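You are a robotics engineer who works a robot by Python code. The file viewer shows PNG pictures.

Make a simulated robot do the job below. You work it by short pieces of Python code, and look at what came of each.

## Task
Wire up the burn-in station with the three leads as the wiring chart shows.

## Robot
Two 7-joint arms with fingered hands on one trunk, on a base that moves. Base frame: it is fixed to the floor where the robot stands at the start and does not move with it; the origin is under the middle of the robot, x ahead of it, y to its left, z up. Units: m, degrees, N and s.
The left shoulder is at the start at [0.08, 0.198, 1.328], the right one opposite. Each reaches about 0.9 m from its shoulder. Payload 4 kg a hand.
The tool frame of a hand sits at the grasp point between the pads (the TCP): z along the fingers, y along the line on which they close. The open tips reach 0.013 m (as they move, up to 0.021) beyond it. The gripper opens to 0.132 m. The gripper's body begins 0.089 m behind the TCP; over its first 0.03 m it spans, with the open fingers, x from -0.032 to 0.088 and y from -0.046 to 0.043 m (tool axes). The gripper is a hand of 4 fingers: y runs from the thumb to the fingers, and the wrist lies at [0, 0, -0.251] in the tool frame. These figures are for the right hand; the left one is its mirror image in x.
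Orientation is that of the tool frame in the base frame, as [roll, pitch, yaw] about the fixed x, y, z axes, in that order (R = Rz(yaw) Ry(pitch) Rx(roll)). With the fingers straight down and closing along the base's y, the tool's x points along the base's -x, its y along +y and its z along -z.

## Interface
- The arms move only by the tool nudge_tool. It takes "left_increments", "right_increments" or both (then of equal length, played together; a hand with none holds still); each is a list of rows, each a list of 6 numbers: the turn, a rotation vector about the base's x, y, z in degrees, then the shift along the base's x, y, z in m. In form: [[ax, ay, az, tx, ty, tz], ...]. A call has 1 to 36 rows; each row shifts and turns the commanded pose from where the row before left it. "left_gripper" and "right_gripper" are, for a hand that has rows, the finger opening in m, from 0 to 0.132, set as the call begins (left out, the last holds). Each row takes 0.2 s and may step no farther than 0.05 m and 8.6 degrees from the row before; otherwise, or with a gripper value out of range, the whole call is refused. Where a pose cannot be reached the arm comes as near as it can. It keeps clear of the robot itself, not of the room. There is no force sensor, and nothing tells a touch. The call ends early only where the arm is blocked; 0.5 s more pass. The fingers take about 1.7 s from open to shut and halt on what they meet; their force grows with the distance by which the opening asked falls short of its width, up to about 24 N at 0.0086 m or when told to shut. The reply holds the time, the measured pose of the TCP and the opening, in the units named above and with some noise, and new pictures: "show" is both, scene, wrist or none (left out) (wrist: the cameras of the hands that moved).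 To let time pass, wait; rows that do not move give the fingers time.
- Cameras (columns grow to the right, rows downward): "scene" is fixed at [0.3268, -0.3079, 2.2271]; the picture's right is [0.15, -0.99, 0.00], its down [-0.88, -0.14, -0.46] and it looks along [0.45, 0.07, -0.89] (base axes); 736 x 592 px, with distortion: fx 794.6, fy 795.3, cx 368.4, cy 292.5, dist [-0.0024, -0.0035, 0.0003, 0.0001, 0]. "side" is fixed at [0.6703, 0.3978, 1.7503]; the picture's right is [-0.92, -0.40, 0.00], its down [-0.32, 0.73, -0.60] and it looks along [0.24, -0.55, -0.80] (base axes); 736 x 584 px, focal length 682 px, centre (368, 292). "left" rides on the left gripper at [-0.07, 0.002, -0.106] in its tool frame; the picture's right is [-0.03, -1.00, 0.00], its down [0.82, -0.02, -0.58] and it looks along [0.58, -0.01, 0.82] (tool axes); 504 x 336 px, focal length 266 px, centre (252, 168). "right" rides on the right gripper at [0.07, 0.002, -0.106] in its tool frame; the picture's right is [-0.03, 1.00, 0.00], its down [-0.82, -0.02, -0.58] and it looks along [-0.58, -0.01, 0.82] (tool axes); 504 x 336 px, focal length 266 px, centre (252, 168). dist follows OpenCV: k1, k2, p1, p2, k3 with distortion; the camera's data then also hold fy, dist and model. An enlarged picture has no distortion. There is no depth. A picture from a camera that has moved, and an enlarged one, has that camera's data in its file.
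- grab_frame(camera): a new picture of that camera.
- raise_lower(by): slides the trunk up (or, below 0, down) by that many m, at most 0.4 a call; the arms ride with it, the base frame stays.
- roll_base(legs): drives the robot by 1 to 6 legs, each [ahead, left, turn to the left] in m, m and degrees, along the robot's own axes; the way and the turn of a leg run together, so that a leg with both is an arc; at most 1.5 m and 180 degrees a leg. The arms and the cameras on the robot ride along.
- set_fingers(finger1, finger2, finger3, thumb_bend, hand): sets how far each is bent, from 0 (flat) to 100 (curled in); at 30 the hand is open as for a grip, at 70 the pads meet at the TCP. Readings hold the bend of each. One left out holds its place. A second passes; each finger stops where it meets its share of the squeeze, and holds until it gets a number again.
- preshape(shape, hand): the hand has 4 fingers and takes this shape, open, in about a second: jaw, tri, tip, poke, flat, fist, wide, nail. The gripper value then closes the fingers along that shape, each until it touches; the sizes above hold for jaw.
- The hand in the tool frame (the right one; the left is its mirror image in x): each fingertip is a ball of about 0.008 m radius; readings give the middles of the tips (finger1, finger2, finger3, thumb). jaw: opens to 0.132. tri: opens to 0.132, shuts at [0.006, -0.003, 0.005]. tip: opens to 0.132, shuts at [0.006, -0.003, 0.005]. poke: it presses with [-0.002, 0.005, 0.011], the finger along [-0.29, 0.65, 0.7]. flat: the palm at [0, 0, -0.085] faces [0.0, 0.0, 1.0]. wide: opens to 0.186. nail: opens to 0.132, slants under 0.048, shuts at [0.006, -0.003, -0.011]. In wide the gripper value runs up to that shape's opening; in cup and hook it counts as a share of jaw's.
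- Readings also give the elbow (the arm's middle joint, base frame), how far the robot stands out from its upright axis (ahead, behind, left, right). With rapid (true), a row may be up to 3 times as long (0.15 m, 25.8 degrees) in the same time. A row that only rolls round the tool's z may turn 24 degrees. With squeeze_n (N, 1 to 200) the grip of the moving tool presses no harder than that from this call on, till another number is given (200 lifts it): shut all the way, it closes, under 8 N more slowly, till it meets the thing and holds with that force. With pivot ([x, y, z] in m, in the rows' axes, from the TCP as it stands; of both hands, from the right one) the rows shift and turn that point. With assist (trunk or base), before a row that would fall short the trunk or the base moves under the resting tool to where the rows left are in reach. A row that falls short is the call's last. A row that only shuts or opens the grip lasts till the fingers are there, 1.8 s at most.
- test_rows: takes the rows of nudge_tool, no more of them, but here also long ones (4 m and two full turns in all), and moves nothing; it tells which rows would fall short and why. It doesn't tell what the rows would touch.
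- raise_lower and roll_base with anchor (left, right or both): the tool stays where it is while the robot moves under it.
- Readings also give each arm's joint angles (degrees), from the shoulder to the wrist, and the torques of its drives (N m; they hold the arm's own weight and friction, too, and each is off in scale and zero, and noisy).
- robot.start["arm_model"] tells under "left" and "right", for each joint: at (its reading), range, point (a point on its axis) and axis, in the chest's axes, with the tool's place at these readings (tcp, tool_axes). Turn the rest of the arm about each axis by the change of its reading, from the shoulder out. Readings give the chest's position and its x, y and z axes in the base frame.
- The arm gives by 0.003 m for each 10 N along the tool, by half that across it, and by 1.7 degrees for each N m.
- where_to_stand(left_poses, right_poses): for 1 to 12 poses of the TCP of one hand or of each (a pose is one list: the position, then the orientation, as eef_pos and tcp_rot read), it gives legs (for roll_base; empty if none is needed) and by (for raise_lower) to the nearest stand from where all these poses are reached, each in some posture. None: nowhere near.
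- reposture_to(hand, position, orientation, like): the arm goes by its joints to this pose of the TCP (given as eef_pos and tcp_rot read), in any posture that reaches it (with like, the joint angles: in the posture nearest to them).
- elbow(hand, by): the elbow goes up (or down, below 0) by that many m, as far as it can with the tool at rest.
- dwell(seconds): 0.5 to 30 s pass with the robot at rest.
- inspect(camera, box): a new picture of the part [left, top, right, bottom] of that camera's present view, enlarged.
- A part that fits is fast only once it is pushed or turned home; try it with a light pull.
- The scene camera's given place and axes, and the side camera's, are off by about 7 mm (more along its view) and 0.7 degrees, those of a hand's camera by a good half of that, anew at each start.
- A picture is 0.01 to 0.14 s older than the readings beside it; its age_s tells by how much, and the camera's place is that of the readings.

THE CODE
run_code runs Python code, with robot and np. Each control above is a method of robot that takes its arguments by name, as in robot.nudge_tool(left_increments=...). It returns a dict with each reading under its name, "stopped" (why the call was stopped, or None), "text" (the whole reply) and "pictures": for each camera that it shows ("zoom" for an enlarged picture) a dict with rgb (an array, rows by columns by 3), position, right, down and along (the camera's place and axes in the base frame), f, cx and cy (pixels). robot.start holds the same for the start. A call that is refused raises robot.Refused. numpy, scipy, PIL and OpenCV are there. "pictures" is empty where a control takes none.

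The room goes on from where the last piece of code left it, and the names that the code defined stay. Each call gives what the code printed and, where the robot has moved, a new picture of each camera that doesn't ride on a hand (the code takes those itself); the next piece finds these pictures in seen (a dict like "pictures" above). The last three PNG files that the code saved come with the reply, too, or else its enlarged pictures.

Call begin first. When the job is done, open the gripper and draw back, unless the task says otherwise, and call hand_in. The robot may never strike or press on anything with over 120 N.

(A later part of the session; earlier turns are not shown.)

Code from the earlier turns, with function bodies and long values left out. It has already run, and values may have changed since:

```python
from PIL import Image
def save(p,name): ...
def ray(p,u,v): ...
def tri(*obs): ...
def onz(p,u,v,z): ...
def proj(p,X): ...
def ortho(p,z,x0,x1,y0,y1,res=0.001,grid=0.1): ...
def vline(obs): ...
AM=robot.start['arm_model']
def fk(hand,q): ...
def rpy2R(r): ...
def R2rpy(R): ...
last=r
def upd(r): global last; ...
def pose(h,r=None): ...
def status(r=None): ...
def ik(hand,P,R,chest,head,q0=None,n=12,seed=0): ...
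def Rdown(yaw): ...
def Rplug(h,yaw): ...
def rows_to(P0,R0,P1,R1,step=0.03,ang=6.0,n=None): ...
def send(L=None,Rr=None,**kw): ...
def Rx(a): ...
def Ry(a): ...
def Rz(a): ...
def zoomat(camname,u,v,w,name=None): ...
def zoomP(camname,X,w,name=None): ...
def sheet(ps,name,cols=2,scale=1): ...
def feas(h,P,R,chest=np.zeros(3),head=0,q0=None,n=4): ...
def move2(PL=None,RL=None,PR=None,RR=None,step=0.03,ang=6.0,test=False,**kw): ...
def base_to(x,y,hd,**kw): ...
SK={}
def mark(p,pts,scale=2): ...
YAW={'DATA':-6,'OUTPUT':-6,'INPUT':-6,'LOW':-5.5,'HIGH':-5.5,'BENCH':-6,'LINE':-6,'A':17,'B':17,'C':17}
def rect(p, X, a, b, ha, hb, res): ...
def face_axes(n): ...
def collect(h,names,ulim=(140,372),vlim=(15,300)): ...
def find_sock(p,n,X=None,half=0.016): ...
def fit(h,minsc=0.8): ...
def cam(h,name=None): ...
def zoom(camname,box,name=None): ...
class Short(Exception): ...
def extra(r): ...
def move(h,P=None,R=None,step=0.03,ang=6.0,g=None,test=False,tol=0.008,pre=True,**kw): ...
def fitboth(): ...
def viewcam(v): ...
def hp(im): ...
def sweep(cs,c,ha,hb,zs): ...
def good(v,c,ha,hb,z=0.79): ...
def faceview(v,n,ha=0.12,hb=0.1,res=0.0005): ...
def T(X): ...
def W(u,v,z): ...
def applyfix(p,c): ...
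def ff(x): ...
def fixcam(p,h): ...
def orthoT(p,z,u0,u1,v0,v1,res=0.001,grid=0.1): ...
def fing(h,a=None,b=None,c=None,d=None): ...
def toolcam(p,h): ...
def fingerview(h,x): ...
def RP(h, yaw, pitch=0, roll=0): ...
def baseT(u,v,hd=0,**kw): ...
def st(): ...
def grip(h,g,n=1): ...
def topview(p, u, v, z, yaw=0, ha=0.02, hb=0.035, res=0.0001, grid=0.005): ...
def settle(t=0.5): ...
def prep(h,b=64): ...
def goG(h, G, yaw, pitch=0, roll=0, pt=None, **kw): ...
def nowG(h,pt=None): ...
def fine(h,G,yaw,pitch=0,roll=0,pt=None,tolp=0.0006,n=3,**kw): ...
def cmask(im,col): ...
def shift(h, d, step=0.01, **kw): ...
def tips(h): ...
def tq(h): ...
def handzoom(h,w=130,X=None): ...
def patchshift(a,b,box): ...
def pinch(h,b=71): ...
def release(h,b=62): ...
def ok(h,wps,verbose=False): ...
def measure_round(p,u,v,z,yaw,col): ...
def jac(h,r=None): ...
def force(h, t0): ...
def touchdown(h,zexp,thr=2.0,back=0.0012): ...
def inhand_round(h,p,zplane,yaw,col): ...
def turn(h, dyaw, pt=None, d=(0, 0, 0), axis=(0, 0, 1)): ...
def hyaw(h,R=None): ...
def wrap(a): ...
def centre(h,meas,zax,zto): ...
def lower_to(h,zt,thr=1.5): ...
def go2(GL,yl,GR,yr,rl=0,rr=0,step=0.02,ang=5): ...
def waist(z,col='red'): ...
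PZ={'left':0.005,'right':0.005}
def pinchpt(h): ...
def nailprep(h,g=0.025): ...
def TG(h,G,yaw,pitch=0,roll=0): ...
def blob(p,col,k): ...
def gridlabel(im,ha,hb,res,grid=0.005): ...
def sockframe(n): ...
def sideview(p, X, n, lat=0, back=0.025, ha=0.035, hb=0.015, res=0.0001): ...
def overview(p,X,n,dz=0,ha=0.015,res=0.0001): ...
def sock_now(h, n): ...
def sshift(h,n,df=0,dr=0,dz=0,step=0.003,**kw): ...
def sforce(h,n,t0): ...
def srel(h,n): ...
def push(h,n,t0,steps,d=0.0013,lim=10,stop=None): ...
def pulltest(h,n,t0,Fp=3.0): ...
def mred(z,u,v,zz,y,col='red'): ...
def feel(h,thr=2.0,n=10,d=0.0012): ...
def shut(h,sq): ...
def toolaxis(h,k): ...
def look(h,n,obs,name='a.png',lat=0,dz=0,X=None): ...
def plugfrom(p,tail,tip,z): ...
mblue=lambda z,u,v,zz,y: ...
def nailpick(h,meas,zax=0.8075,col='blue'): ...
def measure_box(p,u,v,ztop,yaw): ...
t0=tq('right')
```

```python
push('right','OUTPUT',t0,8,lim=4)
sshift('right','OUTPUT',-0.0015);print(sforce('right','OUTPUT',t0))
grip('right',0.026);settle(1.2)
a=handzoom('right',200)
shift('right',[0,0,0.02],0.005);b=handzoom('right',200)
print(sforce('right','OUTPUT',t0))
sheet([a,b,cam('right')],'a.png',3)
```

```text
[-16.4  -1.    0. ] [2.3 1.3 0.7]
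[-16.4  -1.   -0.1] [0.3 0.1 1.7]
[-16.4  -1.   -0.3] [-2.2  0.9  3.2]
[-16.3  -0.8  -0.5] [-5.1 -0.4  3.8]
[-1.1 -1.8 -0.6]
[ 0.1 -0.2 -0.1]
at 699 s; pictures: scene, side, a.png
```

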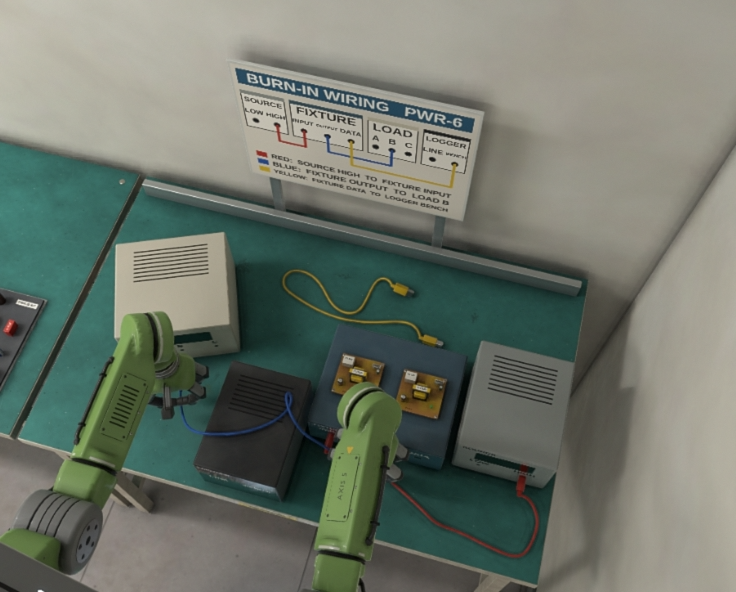

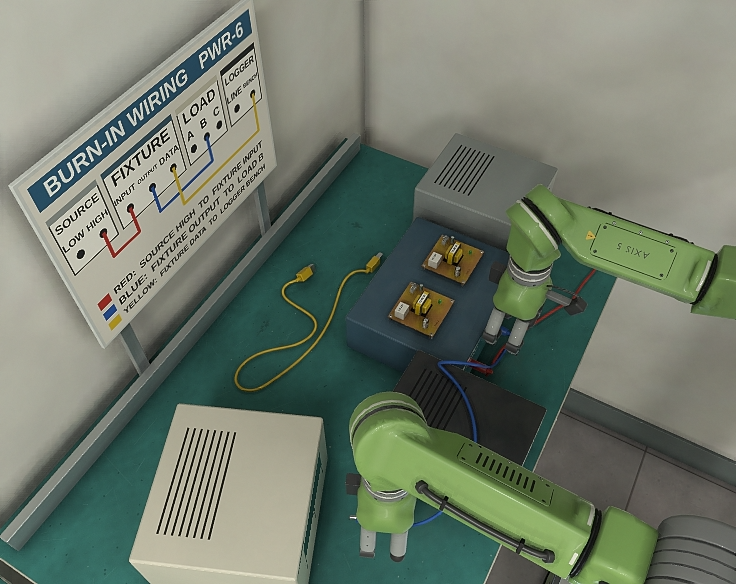

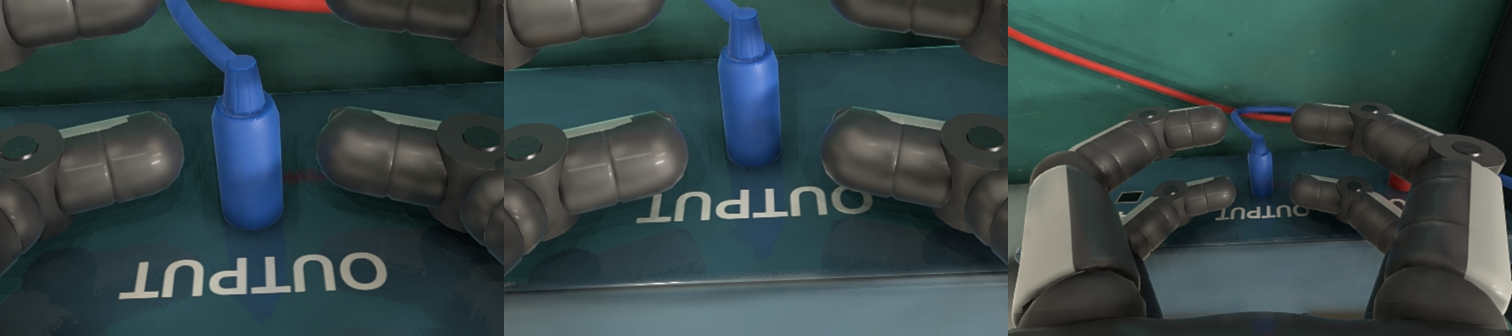

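```python
shift('right',[0,0,0.03],0.01);shift('right',[-0.01,0,0.10],0.025)
st()
print(YAW, srel('left','B'))
sheet([cam('right'),cam('left'),handzoom('left',160)],'a.png',3)
```

```text
left T [0.7531 0.1971 0.8584] yaw 23.1 pitch 0.2 roll -0.2 bend [78.0, 73.0, 74.0, 88.0] q [1, -4, 37, 59, 143, 113, 76] elb [0.44 0.19 1.13]
right T [ 0.7134 -0.1676  0.9868] yaw -1.9 pitch -0.8 roll 0.0 bend [68.0, 67.0, 67.0, 52.0] q [-5, -20, 65, 65, 124, 144, 40] elb [ 0.42 -0.19  1.17]
base T [ 0.2468 -0.0026] -0.2 chest z 1.4205 t 701.7
{'DATA': -6.2, 'OUTPUT': -6.2, 'INPUT': -6.2, 'LOW': -6.2, 'HIGH': -6.2, 'BENCH': -6.2, 'LINE': -6.2, 'A': 16.8, 'B': 16.8, 'C': 16.8} [-76.9  -1.7  23.3]
at 702 s; pictures: scene, side, a.png
```

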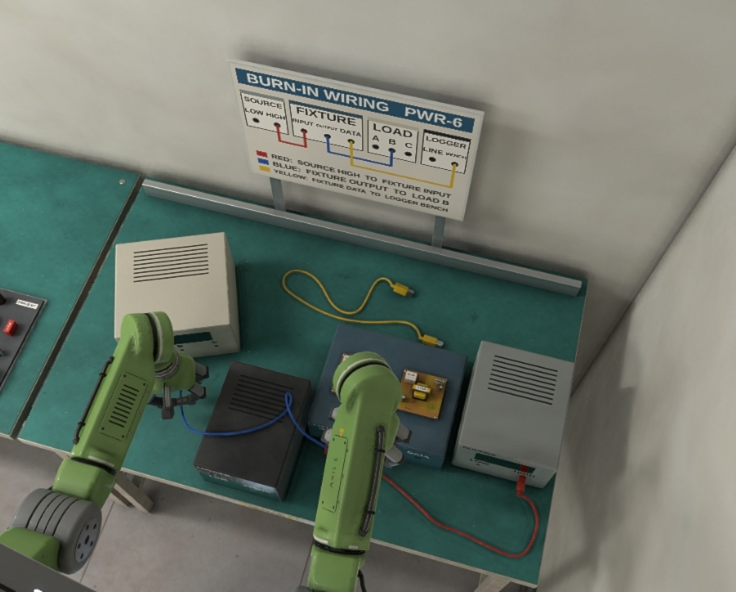

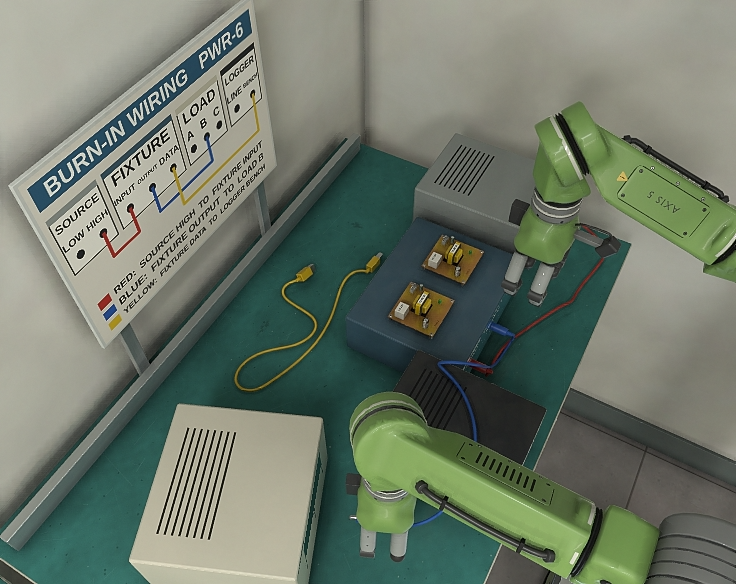

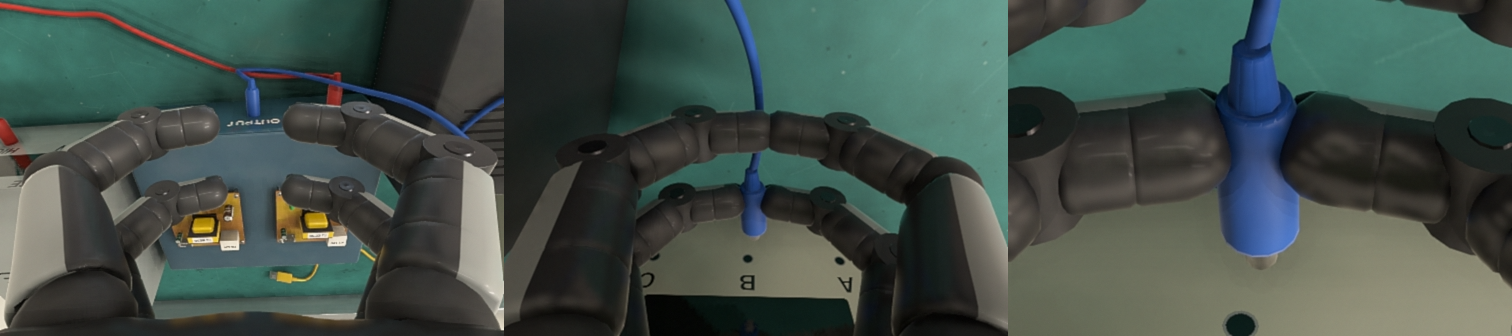

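```python
for (u,v,z,yaw,pit) in [(0.885,0.01,0.96,110,25),(0.885,0.0,0.96,105,25),(0.87,0.02,0.96,100,25),(0.87,0.02,0.96,90,25)]:
    R=RP('right',yaw,pit,0)
    print(u,v,z,yaw,ok('right',[(W(0.8,-0.1,1.04),RP('right',yaw/2,10,0)),(W(u,v,z+0.05),R),(W(u,v,z),R)]))
```

```text
0.885 0.01 0.96 110 right hand would fall short: row 15, 16 (row 15: joint 5 at its end (1 is at the shoulder); short by 0.018 m and 0.0 degrees; another posture of the arm reaches the last 
0.885 0.0 0.96 105 right hand would fall short: row 15, 16 (row 15: joint 5 at its end (1 is at the shoulder); short by 0.013 m and 0.0 degrees; another posture of the arm reaches the last 
0.87 0.02 0.96 100 right hand would fall short: row 16 (row 16: joint 5 at its end (1 is at the shoulder); short by 0.025 m and 0.0 degrees; another posture of the arm reaches the last pose
0.87 0.02 0.96 90 right hand would fall short: row 13, 14 (row 13: joint 5 at its end (1 is at the shoulder); short by 0.007 m and 0.0 degrees; another posture of the arm reaches the last
at 702 s; pictures: scene, side
```

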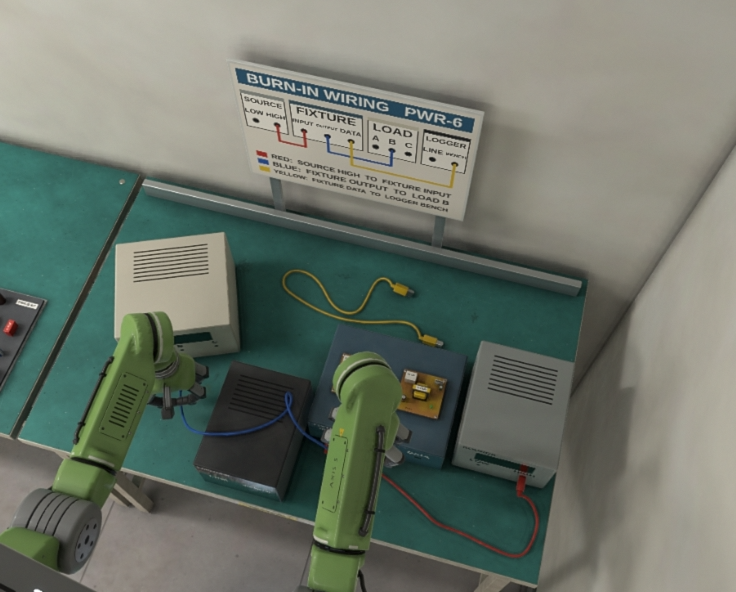

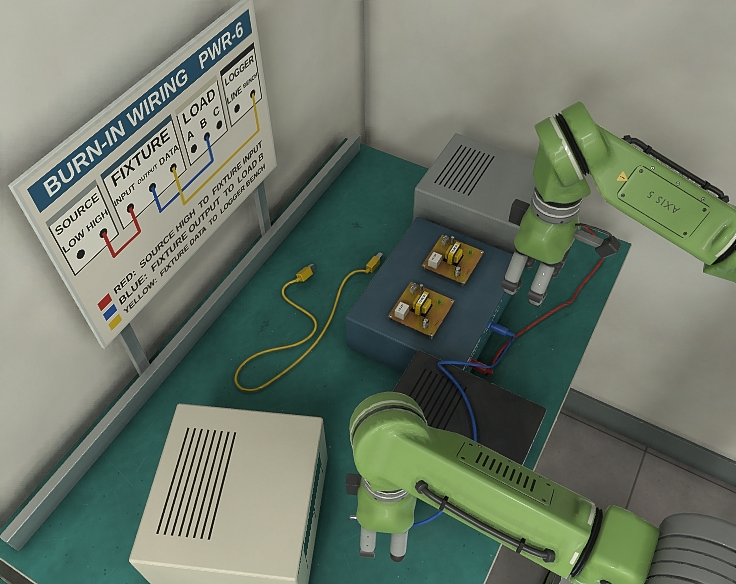

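```python
print(last['right_joints'] if 'right_joints' in last else [k for k in last if 'right' in k]);print(AM['right']['range'])
for (u,v,z,yaw,pit,rol) in [(0.885,0.01,0.96,105,25,-12),(0.885,0.0,0.96,100,22,-20),(0.87,0.02,0.96,95,25,-15),(0.88,0.02,0.96,105,15,-10)]:
    R=RP('right',yaw,pit,rol)
    print(u,v,z,yaw,rol,ok('right',[(W(0.8,-0.1,1.04),RP('right',yaw/2,10,rol/2)),(W(u,v,z+0.05),R),(W(u,v,z),R)]))
    c=np.array([0.07,0.002,-0.106]);al=np.array([-0.58,-0.01,0.82]);C=W(u,v,z)+R@c
    d=W(0.82,0.225,0.846)-C;d/=np.linalg.norm(d);print(T(C).round(3),(R.T@d).round(2),np.degrees(np.arccos(d@(R@al)/np.linalg.norm(al))).round(1))
```

```text
['right_eef_pos', 'right_tcp_rot', 'right_grip_width', 'right_shape', 'right_bend', 'right_fingertips', 'right_joint angles', 'right_joint torques', 'right_elbow', "right joints allow a turn about the tool's z of"]
[[-107.0, 107.0], [-66.0, 124.0], [-26.0, 95.0], [2.0, 147.0], [-164.0, 164.0], [-164.0, 164.0], [-172.0, 172.0]]
0.885 0.01 0.96 105 -12 right hand would fall short: row 14, 15, 16 (row 14: joint 5 at its end (1 is at the shoulder); short by 0.009 m and 3.0 degrees; another posture of the arm reaches the l
[ 0.898 -0.099  1.025] [-0.6   0.08  0.8 ] 5.2
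0.885 0.0 0.96 100 -20 right hand would fall short: row 14, 15, 16 (row 14: joint 5 at its end (1 is at the shoulder); short by 0.007 m and 2.0 degrees; another posture of the arm reaches the l
[ 0.877 -0.108  1.027] [-0.65  0.16  0.74] 11.3
0.87 0.02 0.96 95 -15 right hand would fall short: row 14, 15, 16 (row 14: joint 5 at its end (1 is at the shoulder); short by 0.007 m and 2.0 degrees; another posture of the arm reaches the l
[ 0.86  -0.089  1.024] [-0.59  0.16  0.79] 10.0
0.88 0.02 0.96 105 -10 every row is in reach
[ 0.889 -0.076  1.043] [-0.68  0.06  0.73] 8.4
at 702 s; pictures: scene, side
```

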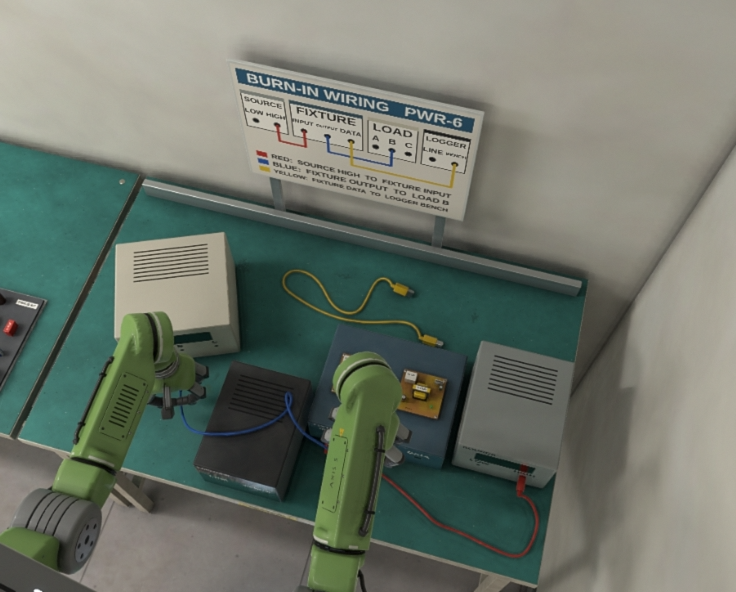

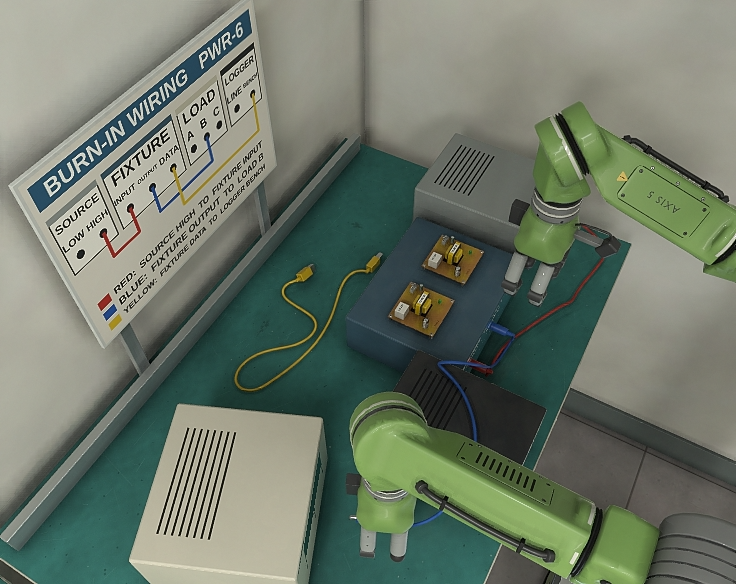

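```python
move('right',W(0.78,-0.12,1.04),RP('right',30,6,-3),step=0.04,ang=8)
upd(robot.preshape(shape='jaw',hand='right'));grip('right',0.07);PZ['right']=0.005
R=RP('right',105,15,-10)
move('right',W(0.88,0.01,1.02),R,step=0.04,ang=8)
move('right',W(0.88,0.02,0.96),R,step=0.02)
s=srel('left','B');print(s)
sshift('left','B',(-48-s[0])/1000,-s[1]/1000,(0-s[2])/1000,step=0.008);settle(0.5)
st();print(srel('left','B'))
_=look('left','B','right')
```

```text
[-76.7  -2.5  23.1]
left T [0.7807 0.2064 0.8351] yaw 23.1 pitch 0.2 roll -0.2 bend [78.0, 73.0, 74.0, 88.0] q [2, 5, 31, 52, 147, 106, 78] elb [0.47 0.2  1.14]
right T [0.8815 0.019  0.9594] yaw 104.9 pitch 14.6 roll -10.0 bend [49.0, 49.0, 49.0, 49.0] q [-16, 26, 34, 34, 164, 101, -32] elb [ 0.56 -0.14  1.22]
base T [ 0.2468 -0.0026] -0.2 chest z 1.4207 t 712.5
[-47.9   0.5   0. ]
at 713 s; pictures: scene, side, a.png
```

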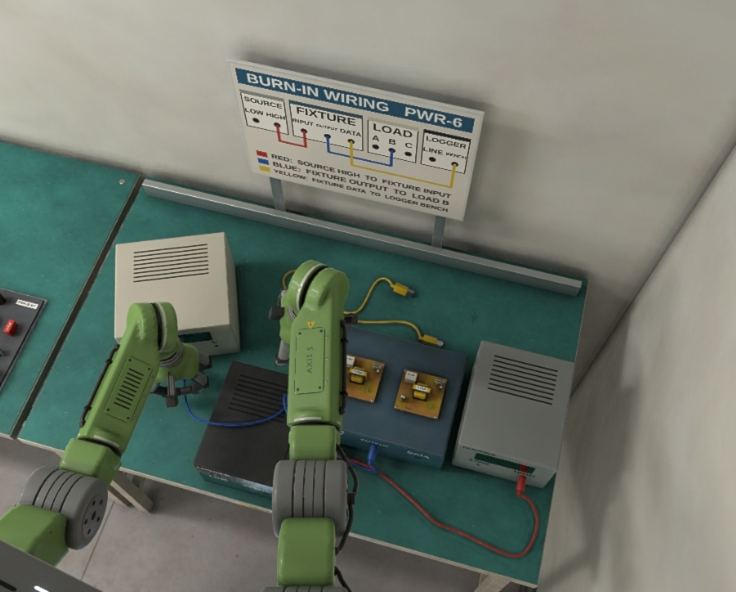

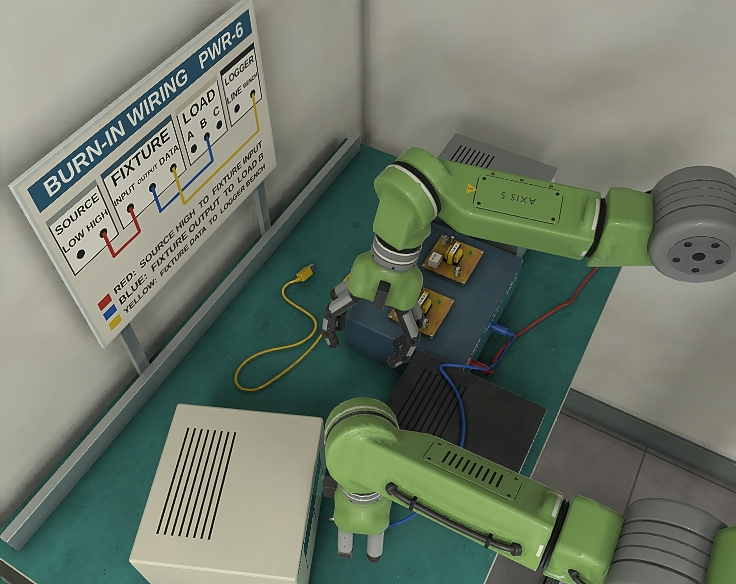

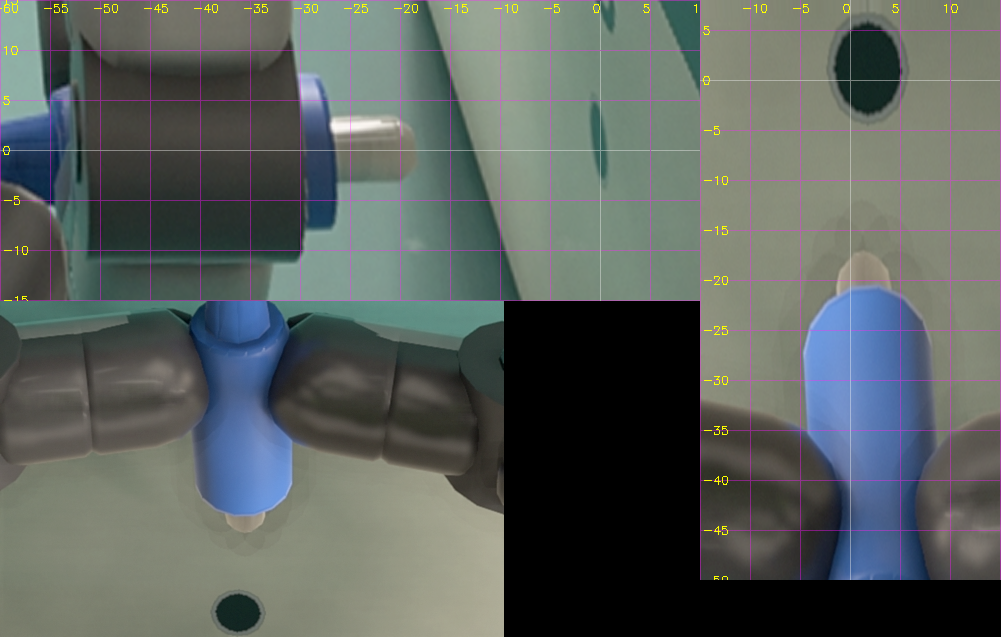

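```python
turn('left',-2.3);sshift('left','B',0.013,-0.0007,0.0006);settle(0.5)
print(srel('left','B'));st()
_=look('left','B','right')
```

```text
[-35.1  -1.7  -0.9]
left T [0.7913 0.214  0.8342] yaw 21.0 pitch 0.1 roll -0.2 bend [78.0, 73.0, 74.0, 88.0] q [3, 8, 29, 49, 147, 104, 76] elb [0.49 0.2  1.14]
right T [0.8814 0.019  0.9595] yaw 104.9 pitch 14.6 roll -10.0 bend [49.0, 49.0, 49.0, 49.0] q [-16, 26, 34, 34, 164, 101, -32] elb [ 0.56 -0.14  1.22]
base T [ 0.2468 -0.0026] -0.2 chest z 1.4207 t 715.0
at 715 s; pictures: scene, side, a.png
```

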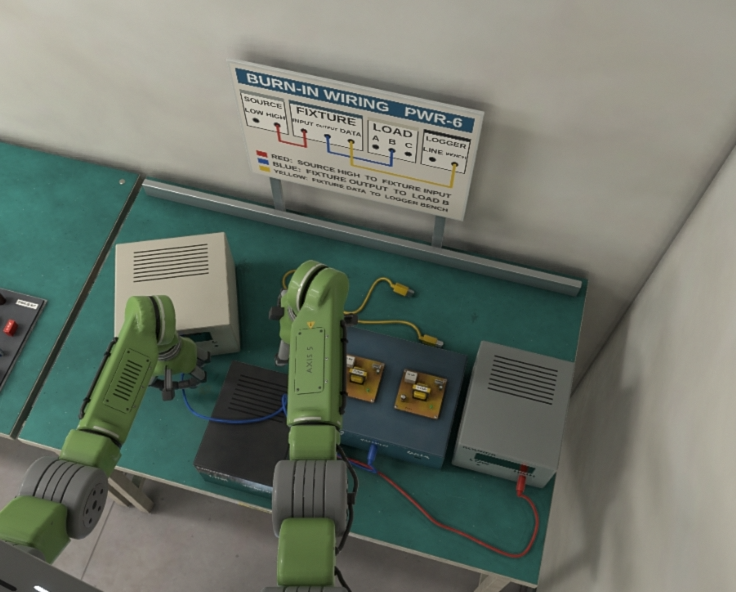

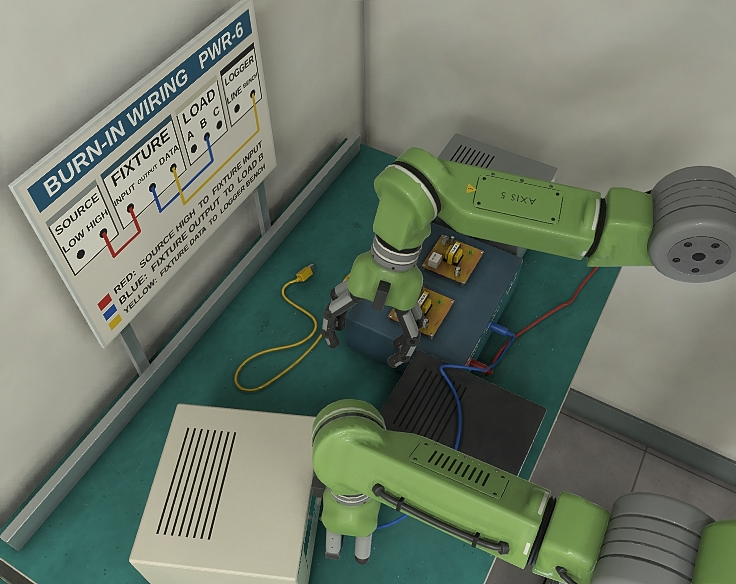

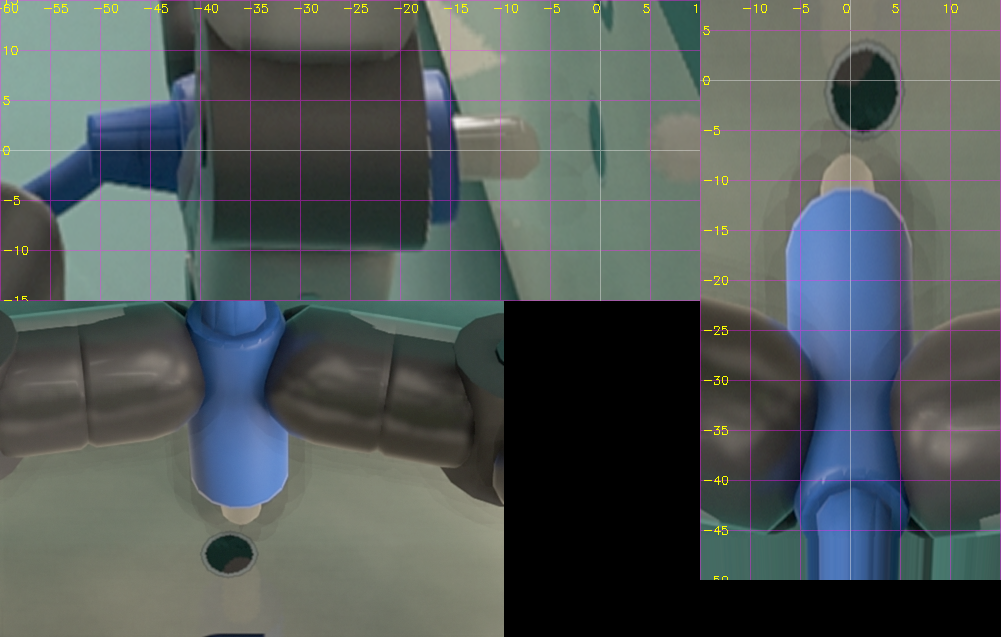

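```python
sshift('left','B',0.0035,0.0016,0.0012);settle(0.5)
print(srel('left','B'))
_=look('left','B','right')
```

```text
[-31.8   0.9   1.3]
at 716 s; pictures: scene, side, a.png
```

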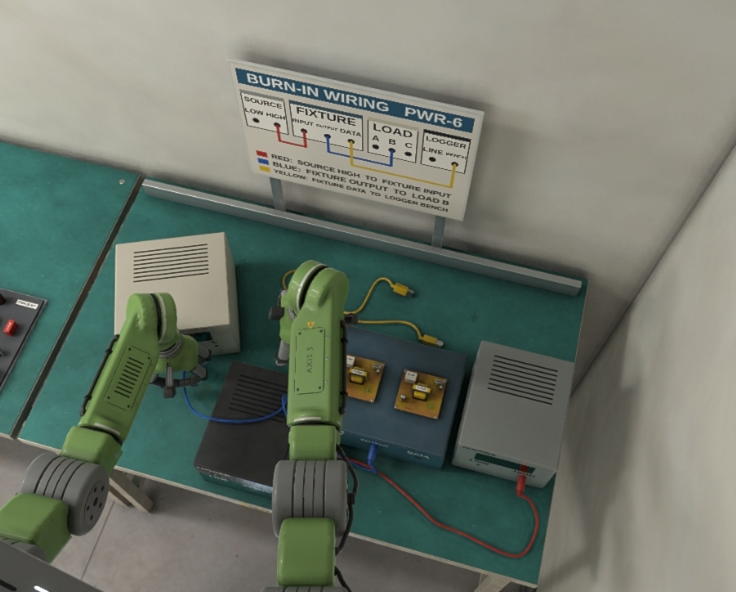

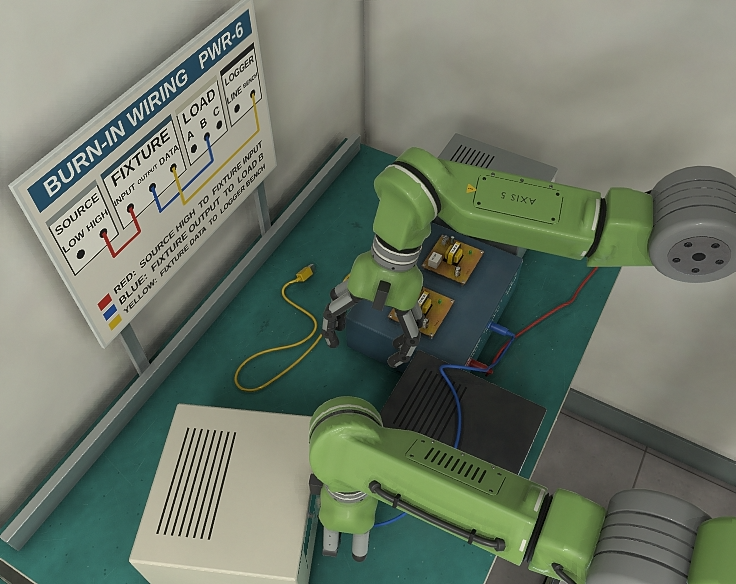

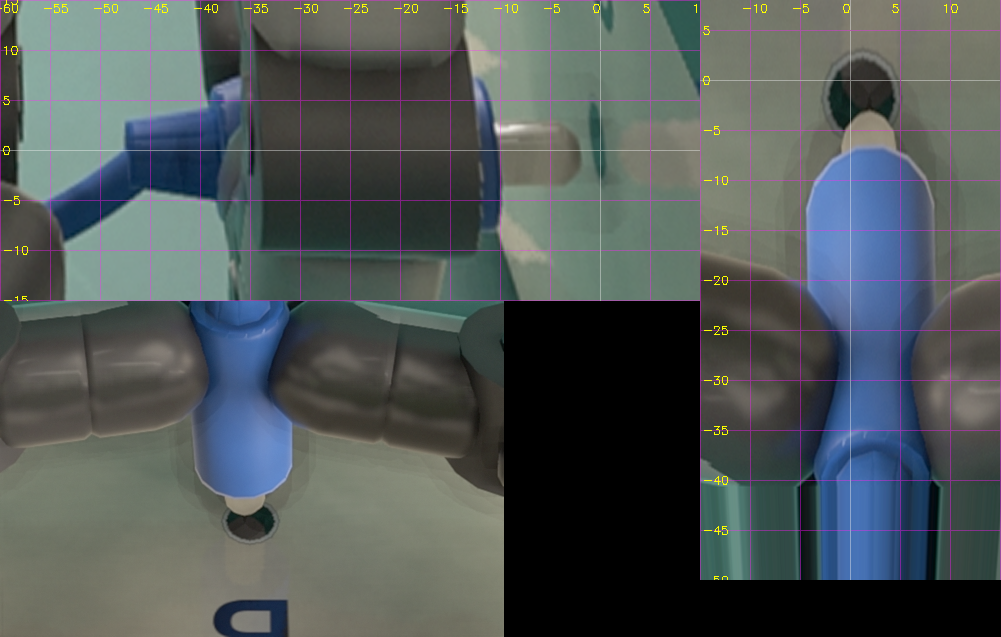

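```python
sshift('left','B',0.0005,-0.0007,0.0008);settle(0.5)
print(srel('left','B'))
t0=tq('left')
push('left','B',t0,7,lim=4.5)
_=look('left','B','right')
```

```text
[-30.8   0.6   2. ]
[-30.6   1.9   2.1] [-0.1 -0.5  0.2]
[-30.7   1.8   2.6] [-0.   0.2  0.6]
[-28.5   0.7   3.2] [-0.7 -1.3  0.2]
[-28.2   0.4   3. ] [-2.6 -0.9  0.6]
[-27.7   1.    3.1] [-4.  -2.1  1.2]
[-25.5   1.3   2.9] [-4.1 -0.7 -1. ]
[-26.2   1.    2.7] [-5.4  0.  -0.4]
at 722 s; pictures: scene, side, a.png
```

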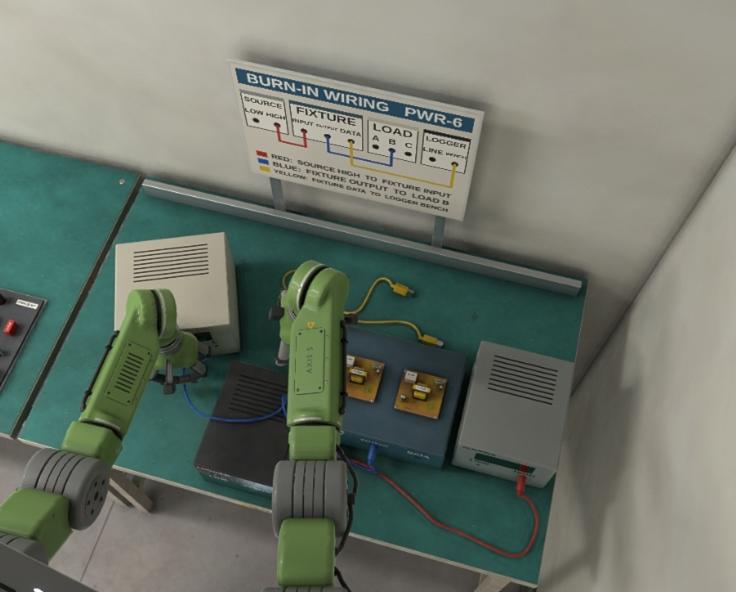

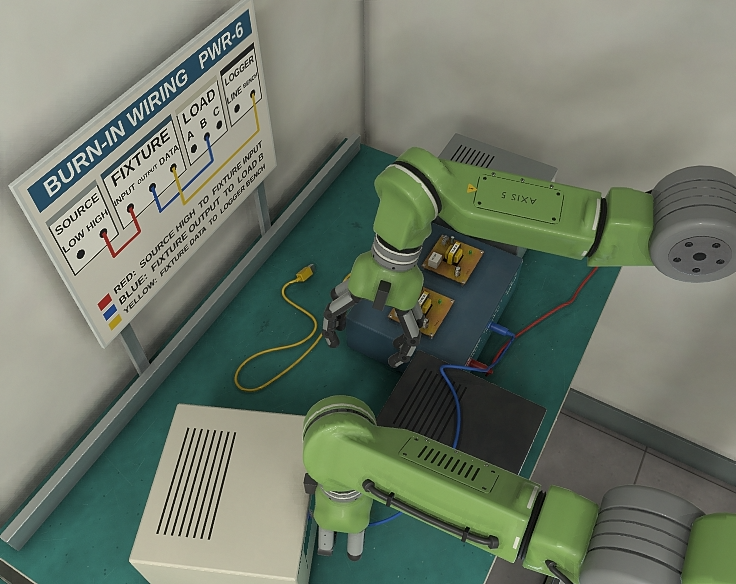

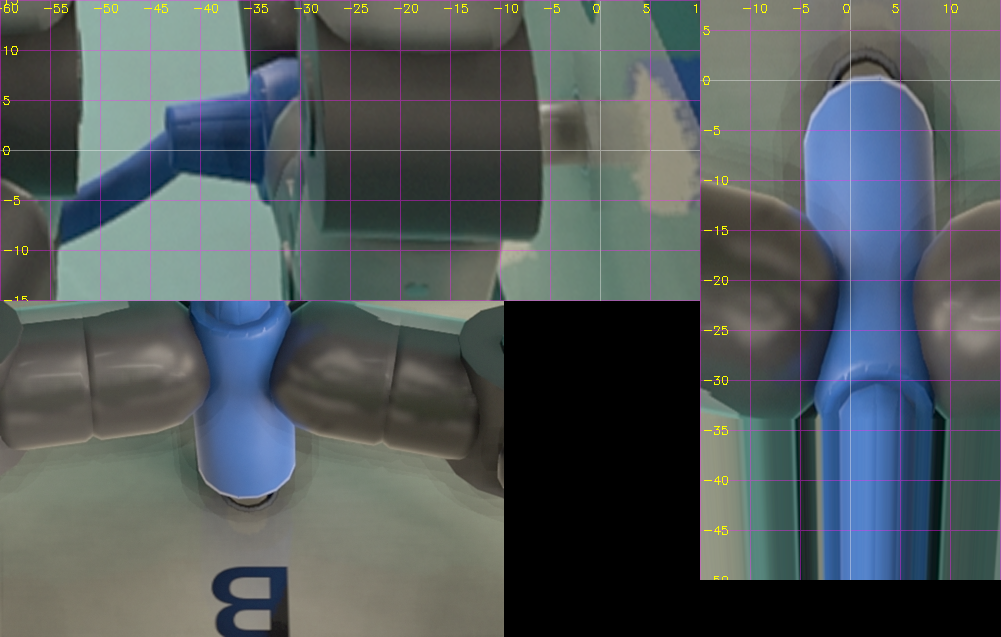

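```python
shut('left',24)
push('left','B',t0,14,lim=15.5)
_=look('left','B','right')
```

```text
shut [[-0.0185, 0.0012, -0.0121], [0.0182, 0.011, -0.0107], [0.0179, -0.0101, -0.0111], [-0.018, -0.0094, -0.0116]]
[-25.2   1.4   1.8] [-8.1 -2.6  0.8]
[-25.3  -0.3   1.8] [-9.  -1.2  1.1]
[-24.1   0.7   0.2] [-11.4  -2.2   1.7]
[-23.1   0.4   1.1] [-13.2  -2.6   1.7]
[-20.7  -0.8   1.9] [-8.6 -1.4 -0.3]
[-20.3  -0.8   2.2] [-9.5 -2.3  1.2]
[-20.2   0.1   2.3] [-11.6  -2.8   2. ]
[-20.   -0.3   1.9] [-13.3  -1.5   3.1]
[-19.8  -0.2   1.8] [-15.1  -3.5   3.3]
[-20.4  -0.    0.3] [-18.2  -2.1   4.1]
at 728 s; pictures: scene, side, a.png
```

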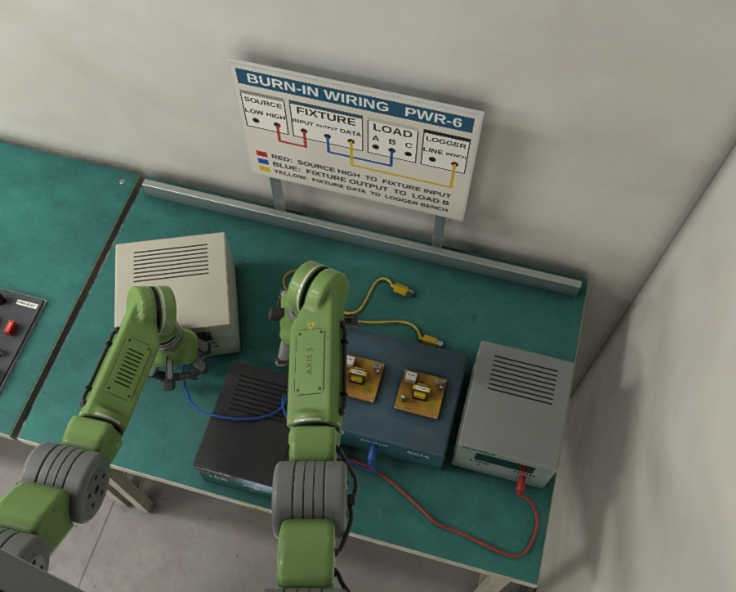

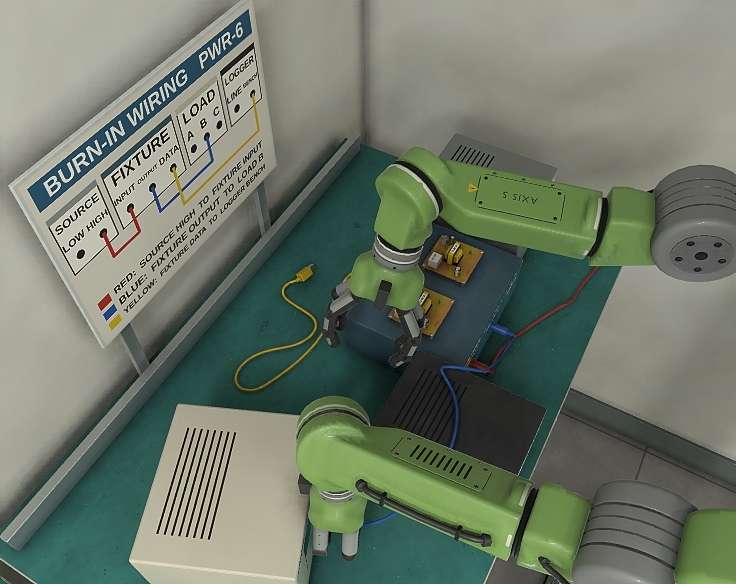

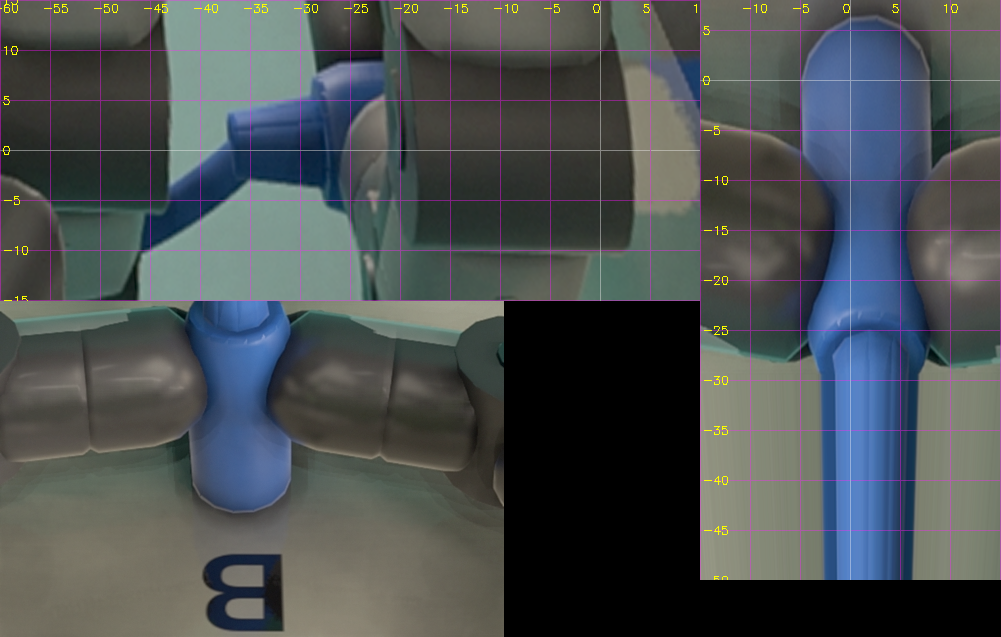

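```python
sshift('left','B',-0.006);print(srel('left','B'),sforce('left','B',t0))
pulltest('left','B',t0)
_=look('left','B','right')
```

```text
[-20.7  -0.    0.7] [-7.7 -2.2  1.2]
pull [-20.8  -0.    0.9] [-5.9 -1.4  0. ]
pull [-19.6  -0.1   0.4] [-3.6 -2.4 -1.3]
pull [-19.6  -0.3   0.5] [-1.5 -1.1 -1. ]
pull [-20.3   0.    1.8] [ 1.5 -2.  -2.5]
pull [-20.7  -0.1   2.3] [ 4.7 -1.6 -2.5]
at 730 s; pictures: scene, side, a.png
```

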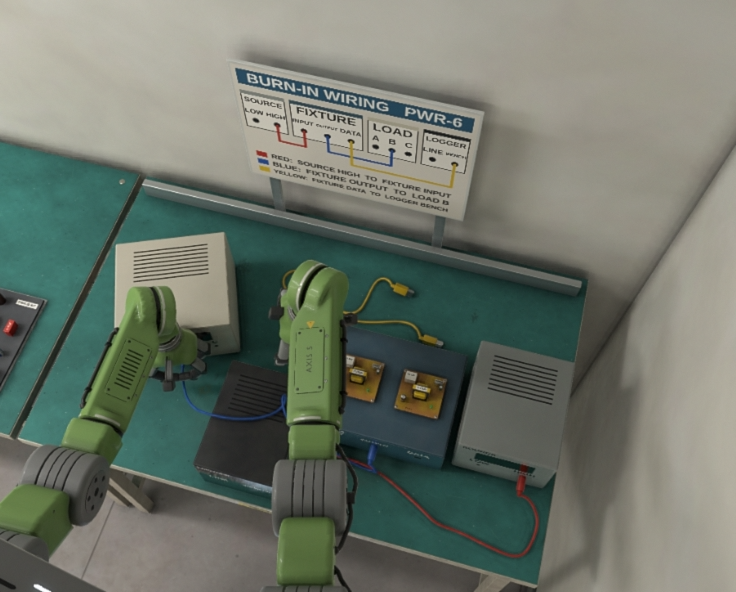

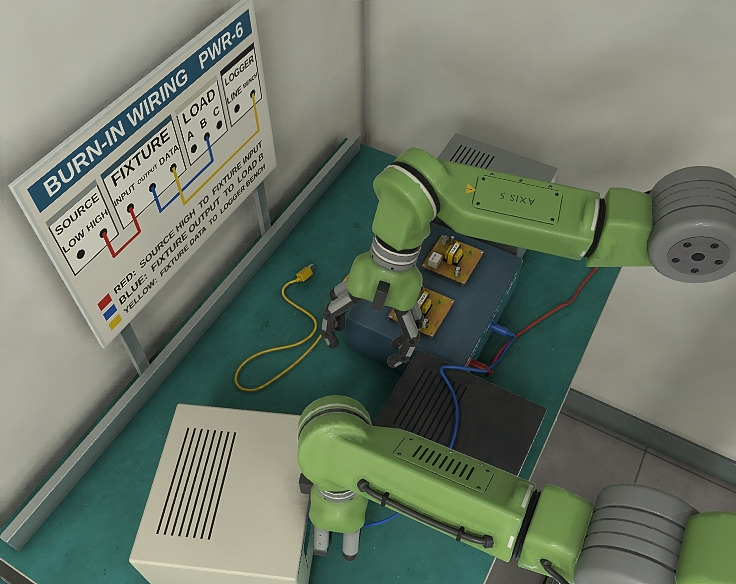

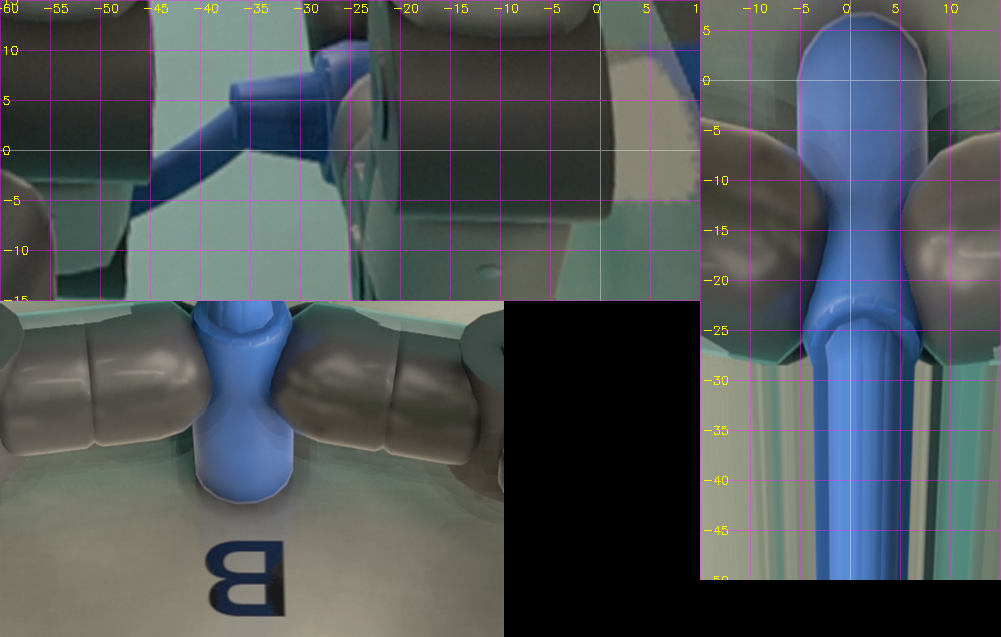

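```python
push('left','B',t0,8,lim=4)
sshift('left','B',-0.002);print(sforce('left','B',t0))
grip('left',0.027);settle(1.2)
a=handzoom('left',200)
sshift('left','B',-0.003,0,0.02,step=0.005);b=handzoom('left',200)
print(sforce('left','B',t0))
c=zoomP('right',SK['B']-sockframe('B')[0]*0.02,84)
sheet([a,b,c],'a.png',3)
```

```text
[-20.7  -0.    2.2] [ 0.7 -2.6  0.8]
[-20.5   0.1   2. ] [-3.4 -1.9  1.4]
[-20.4   0.1   1.5] [-5.6 -1.6  0.4]
[ 1.  -0.3 -1. ]
[ 0.1 -0.1  0.1]
at 736 s; pictures: scene, side, a.png
```

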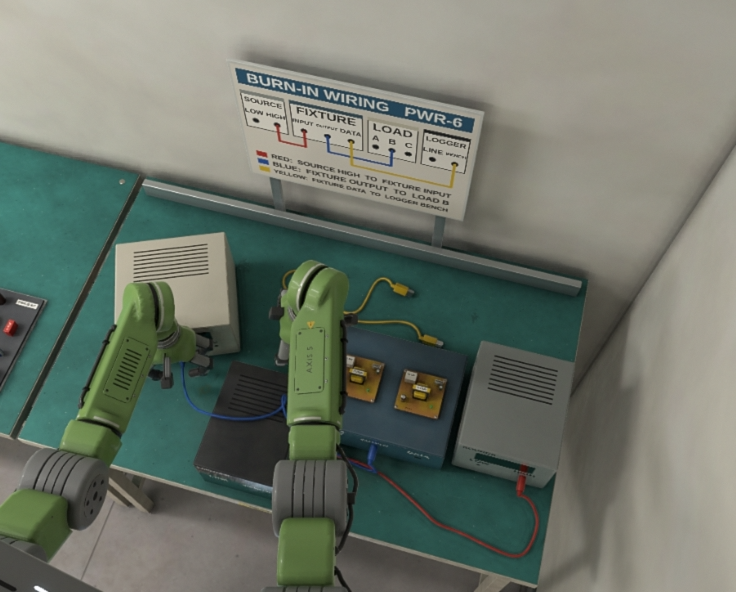

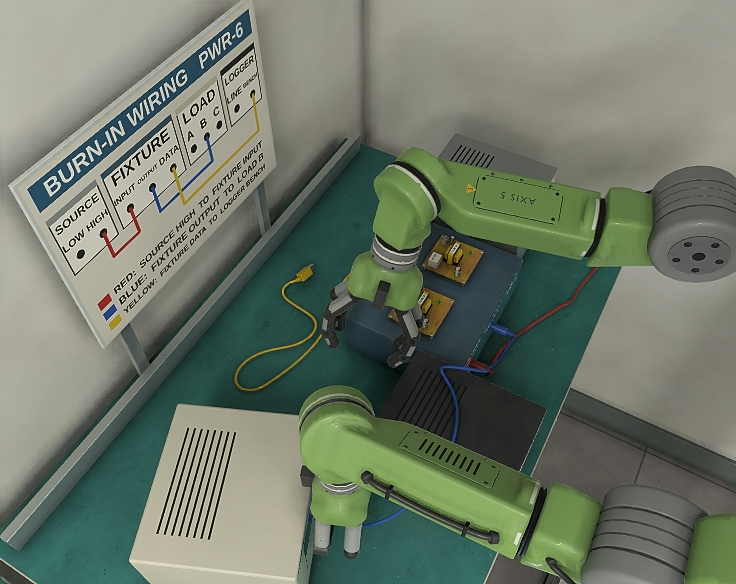

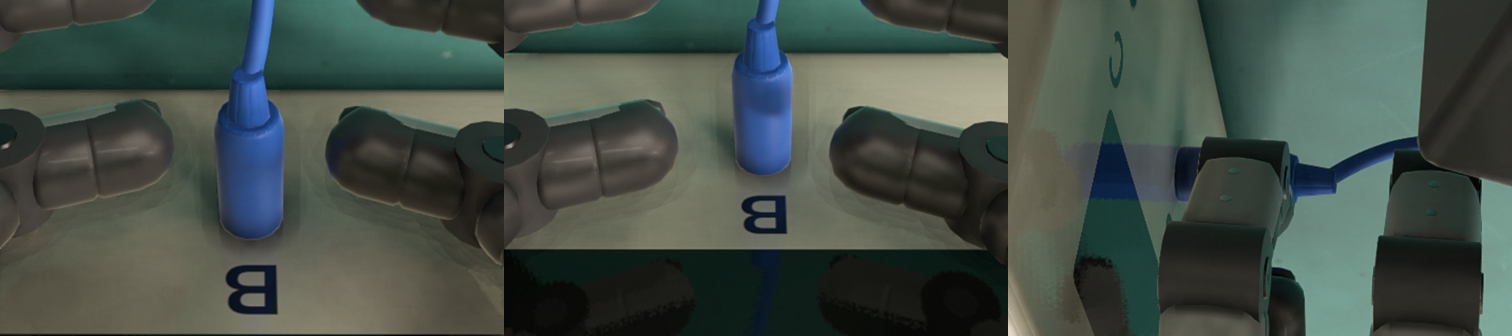

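```python
sshift('left','B',-0.004,0,0.04,step=0.01);sshift('left','B',0,0,0.12,step=0.03)
c=zoomP('right',SK['B']-sockframe('B')[0]*0.02,84)
A=sideview(c,SK['B'],'B')
move('right',W(0.86,-0.06,1.05),RP('right',90,5,-5),step=0.03,ang=8)
y1=zoomP('scene',W(1.09,-0.14,0.808),100);y2=zoomP('scene',W(1.0,-0.215,0.808),100)
s1=zoomP('side',W(1.09,-0.14,0.808),100)
Image.fromarray(A).save('b.png')
sheet([y1,y2],'a.png',2);st()
```

```text
left T [0.7982 0.2176 1.0191] yaw 21.0 pitch 0.1 roll -0.2 bend [67.0, 66.0, 67.0, 51.0] q [3, 1, 58, 52, 124, 143, 52] elb [0.5 0.2 1.2]
right T [ 0.8598 -0.0593  1.0511] yaw 90.2 pitch 5.2 roll -5.5 bend [49.0, 49.0, 49.0, 49.0] q [-13, 16, 55, 38, 139, 128, -32] elb [ 0.54 -0.15  1.24]
base T [ 0.2468 -0.0026] -0.2 chest z 1.4208 t 740.2
at 740 s; pictures: scene, side, b.png, a.png
```

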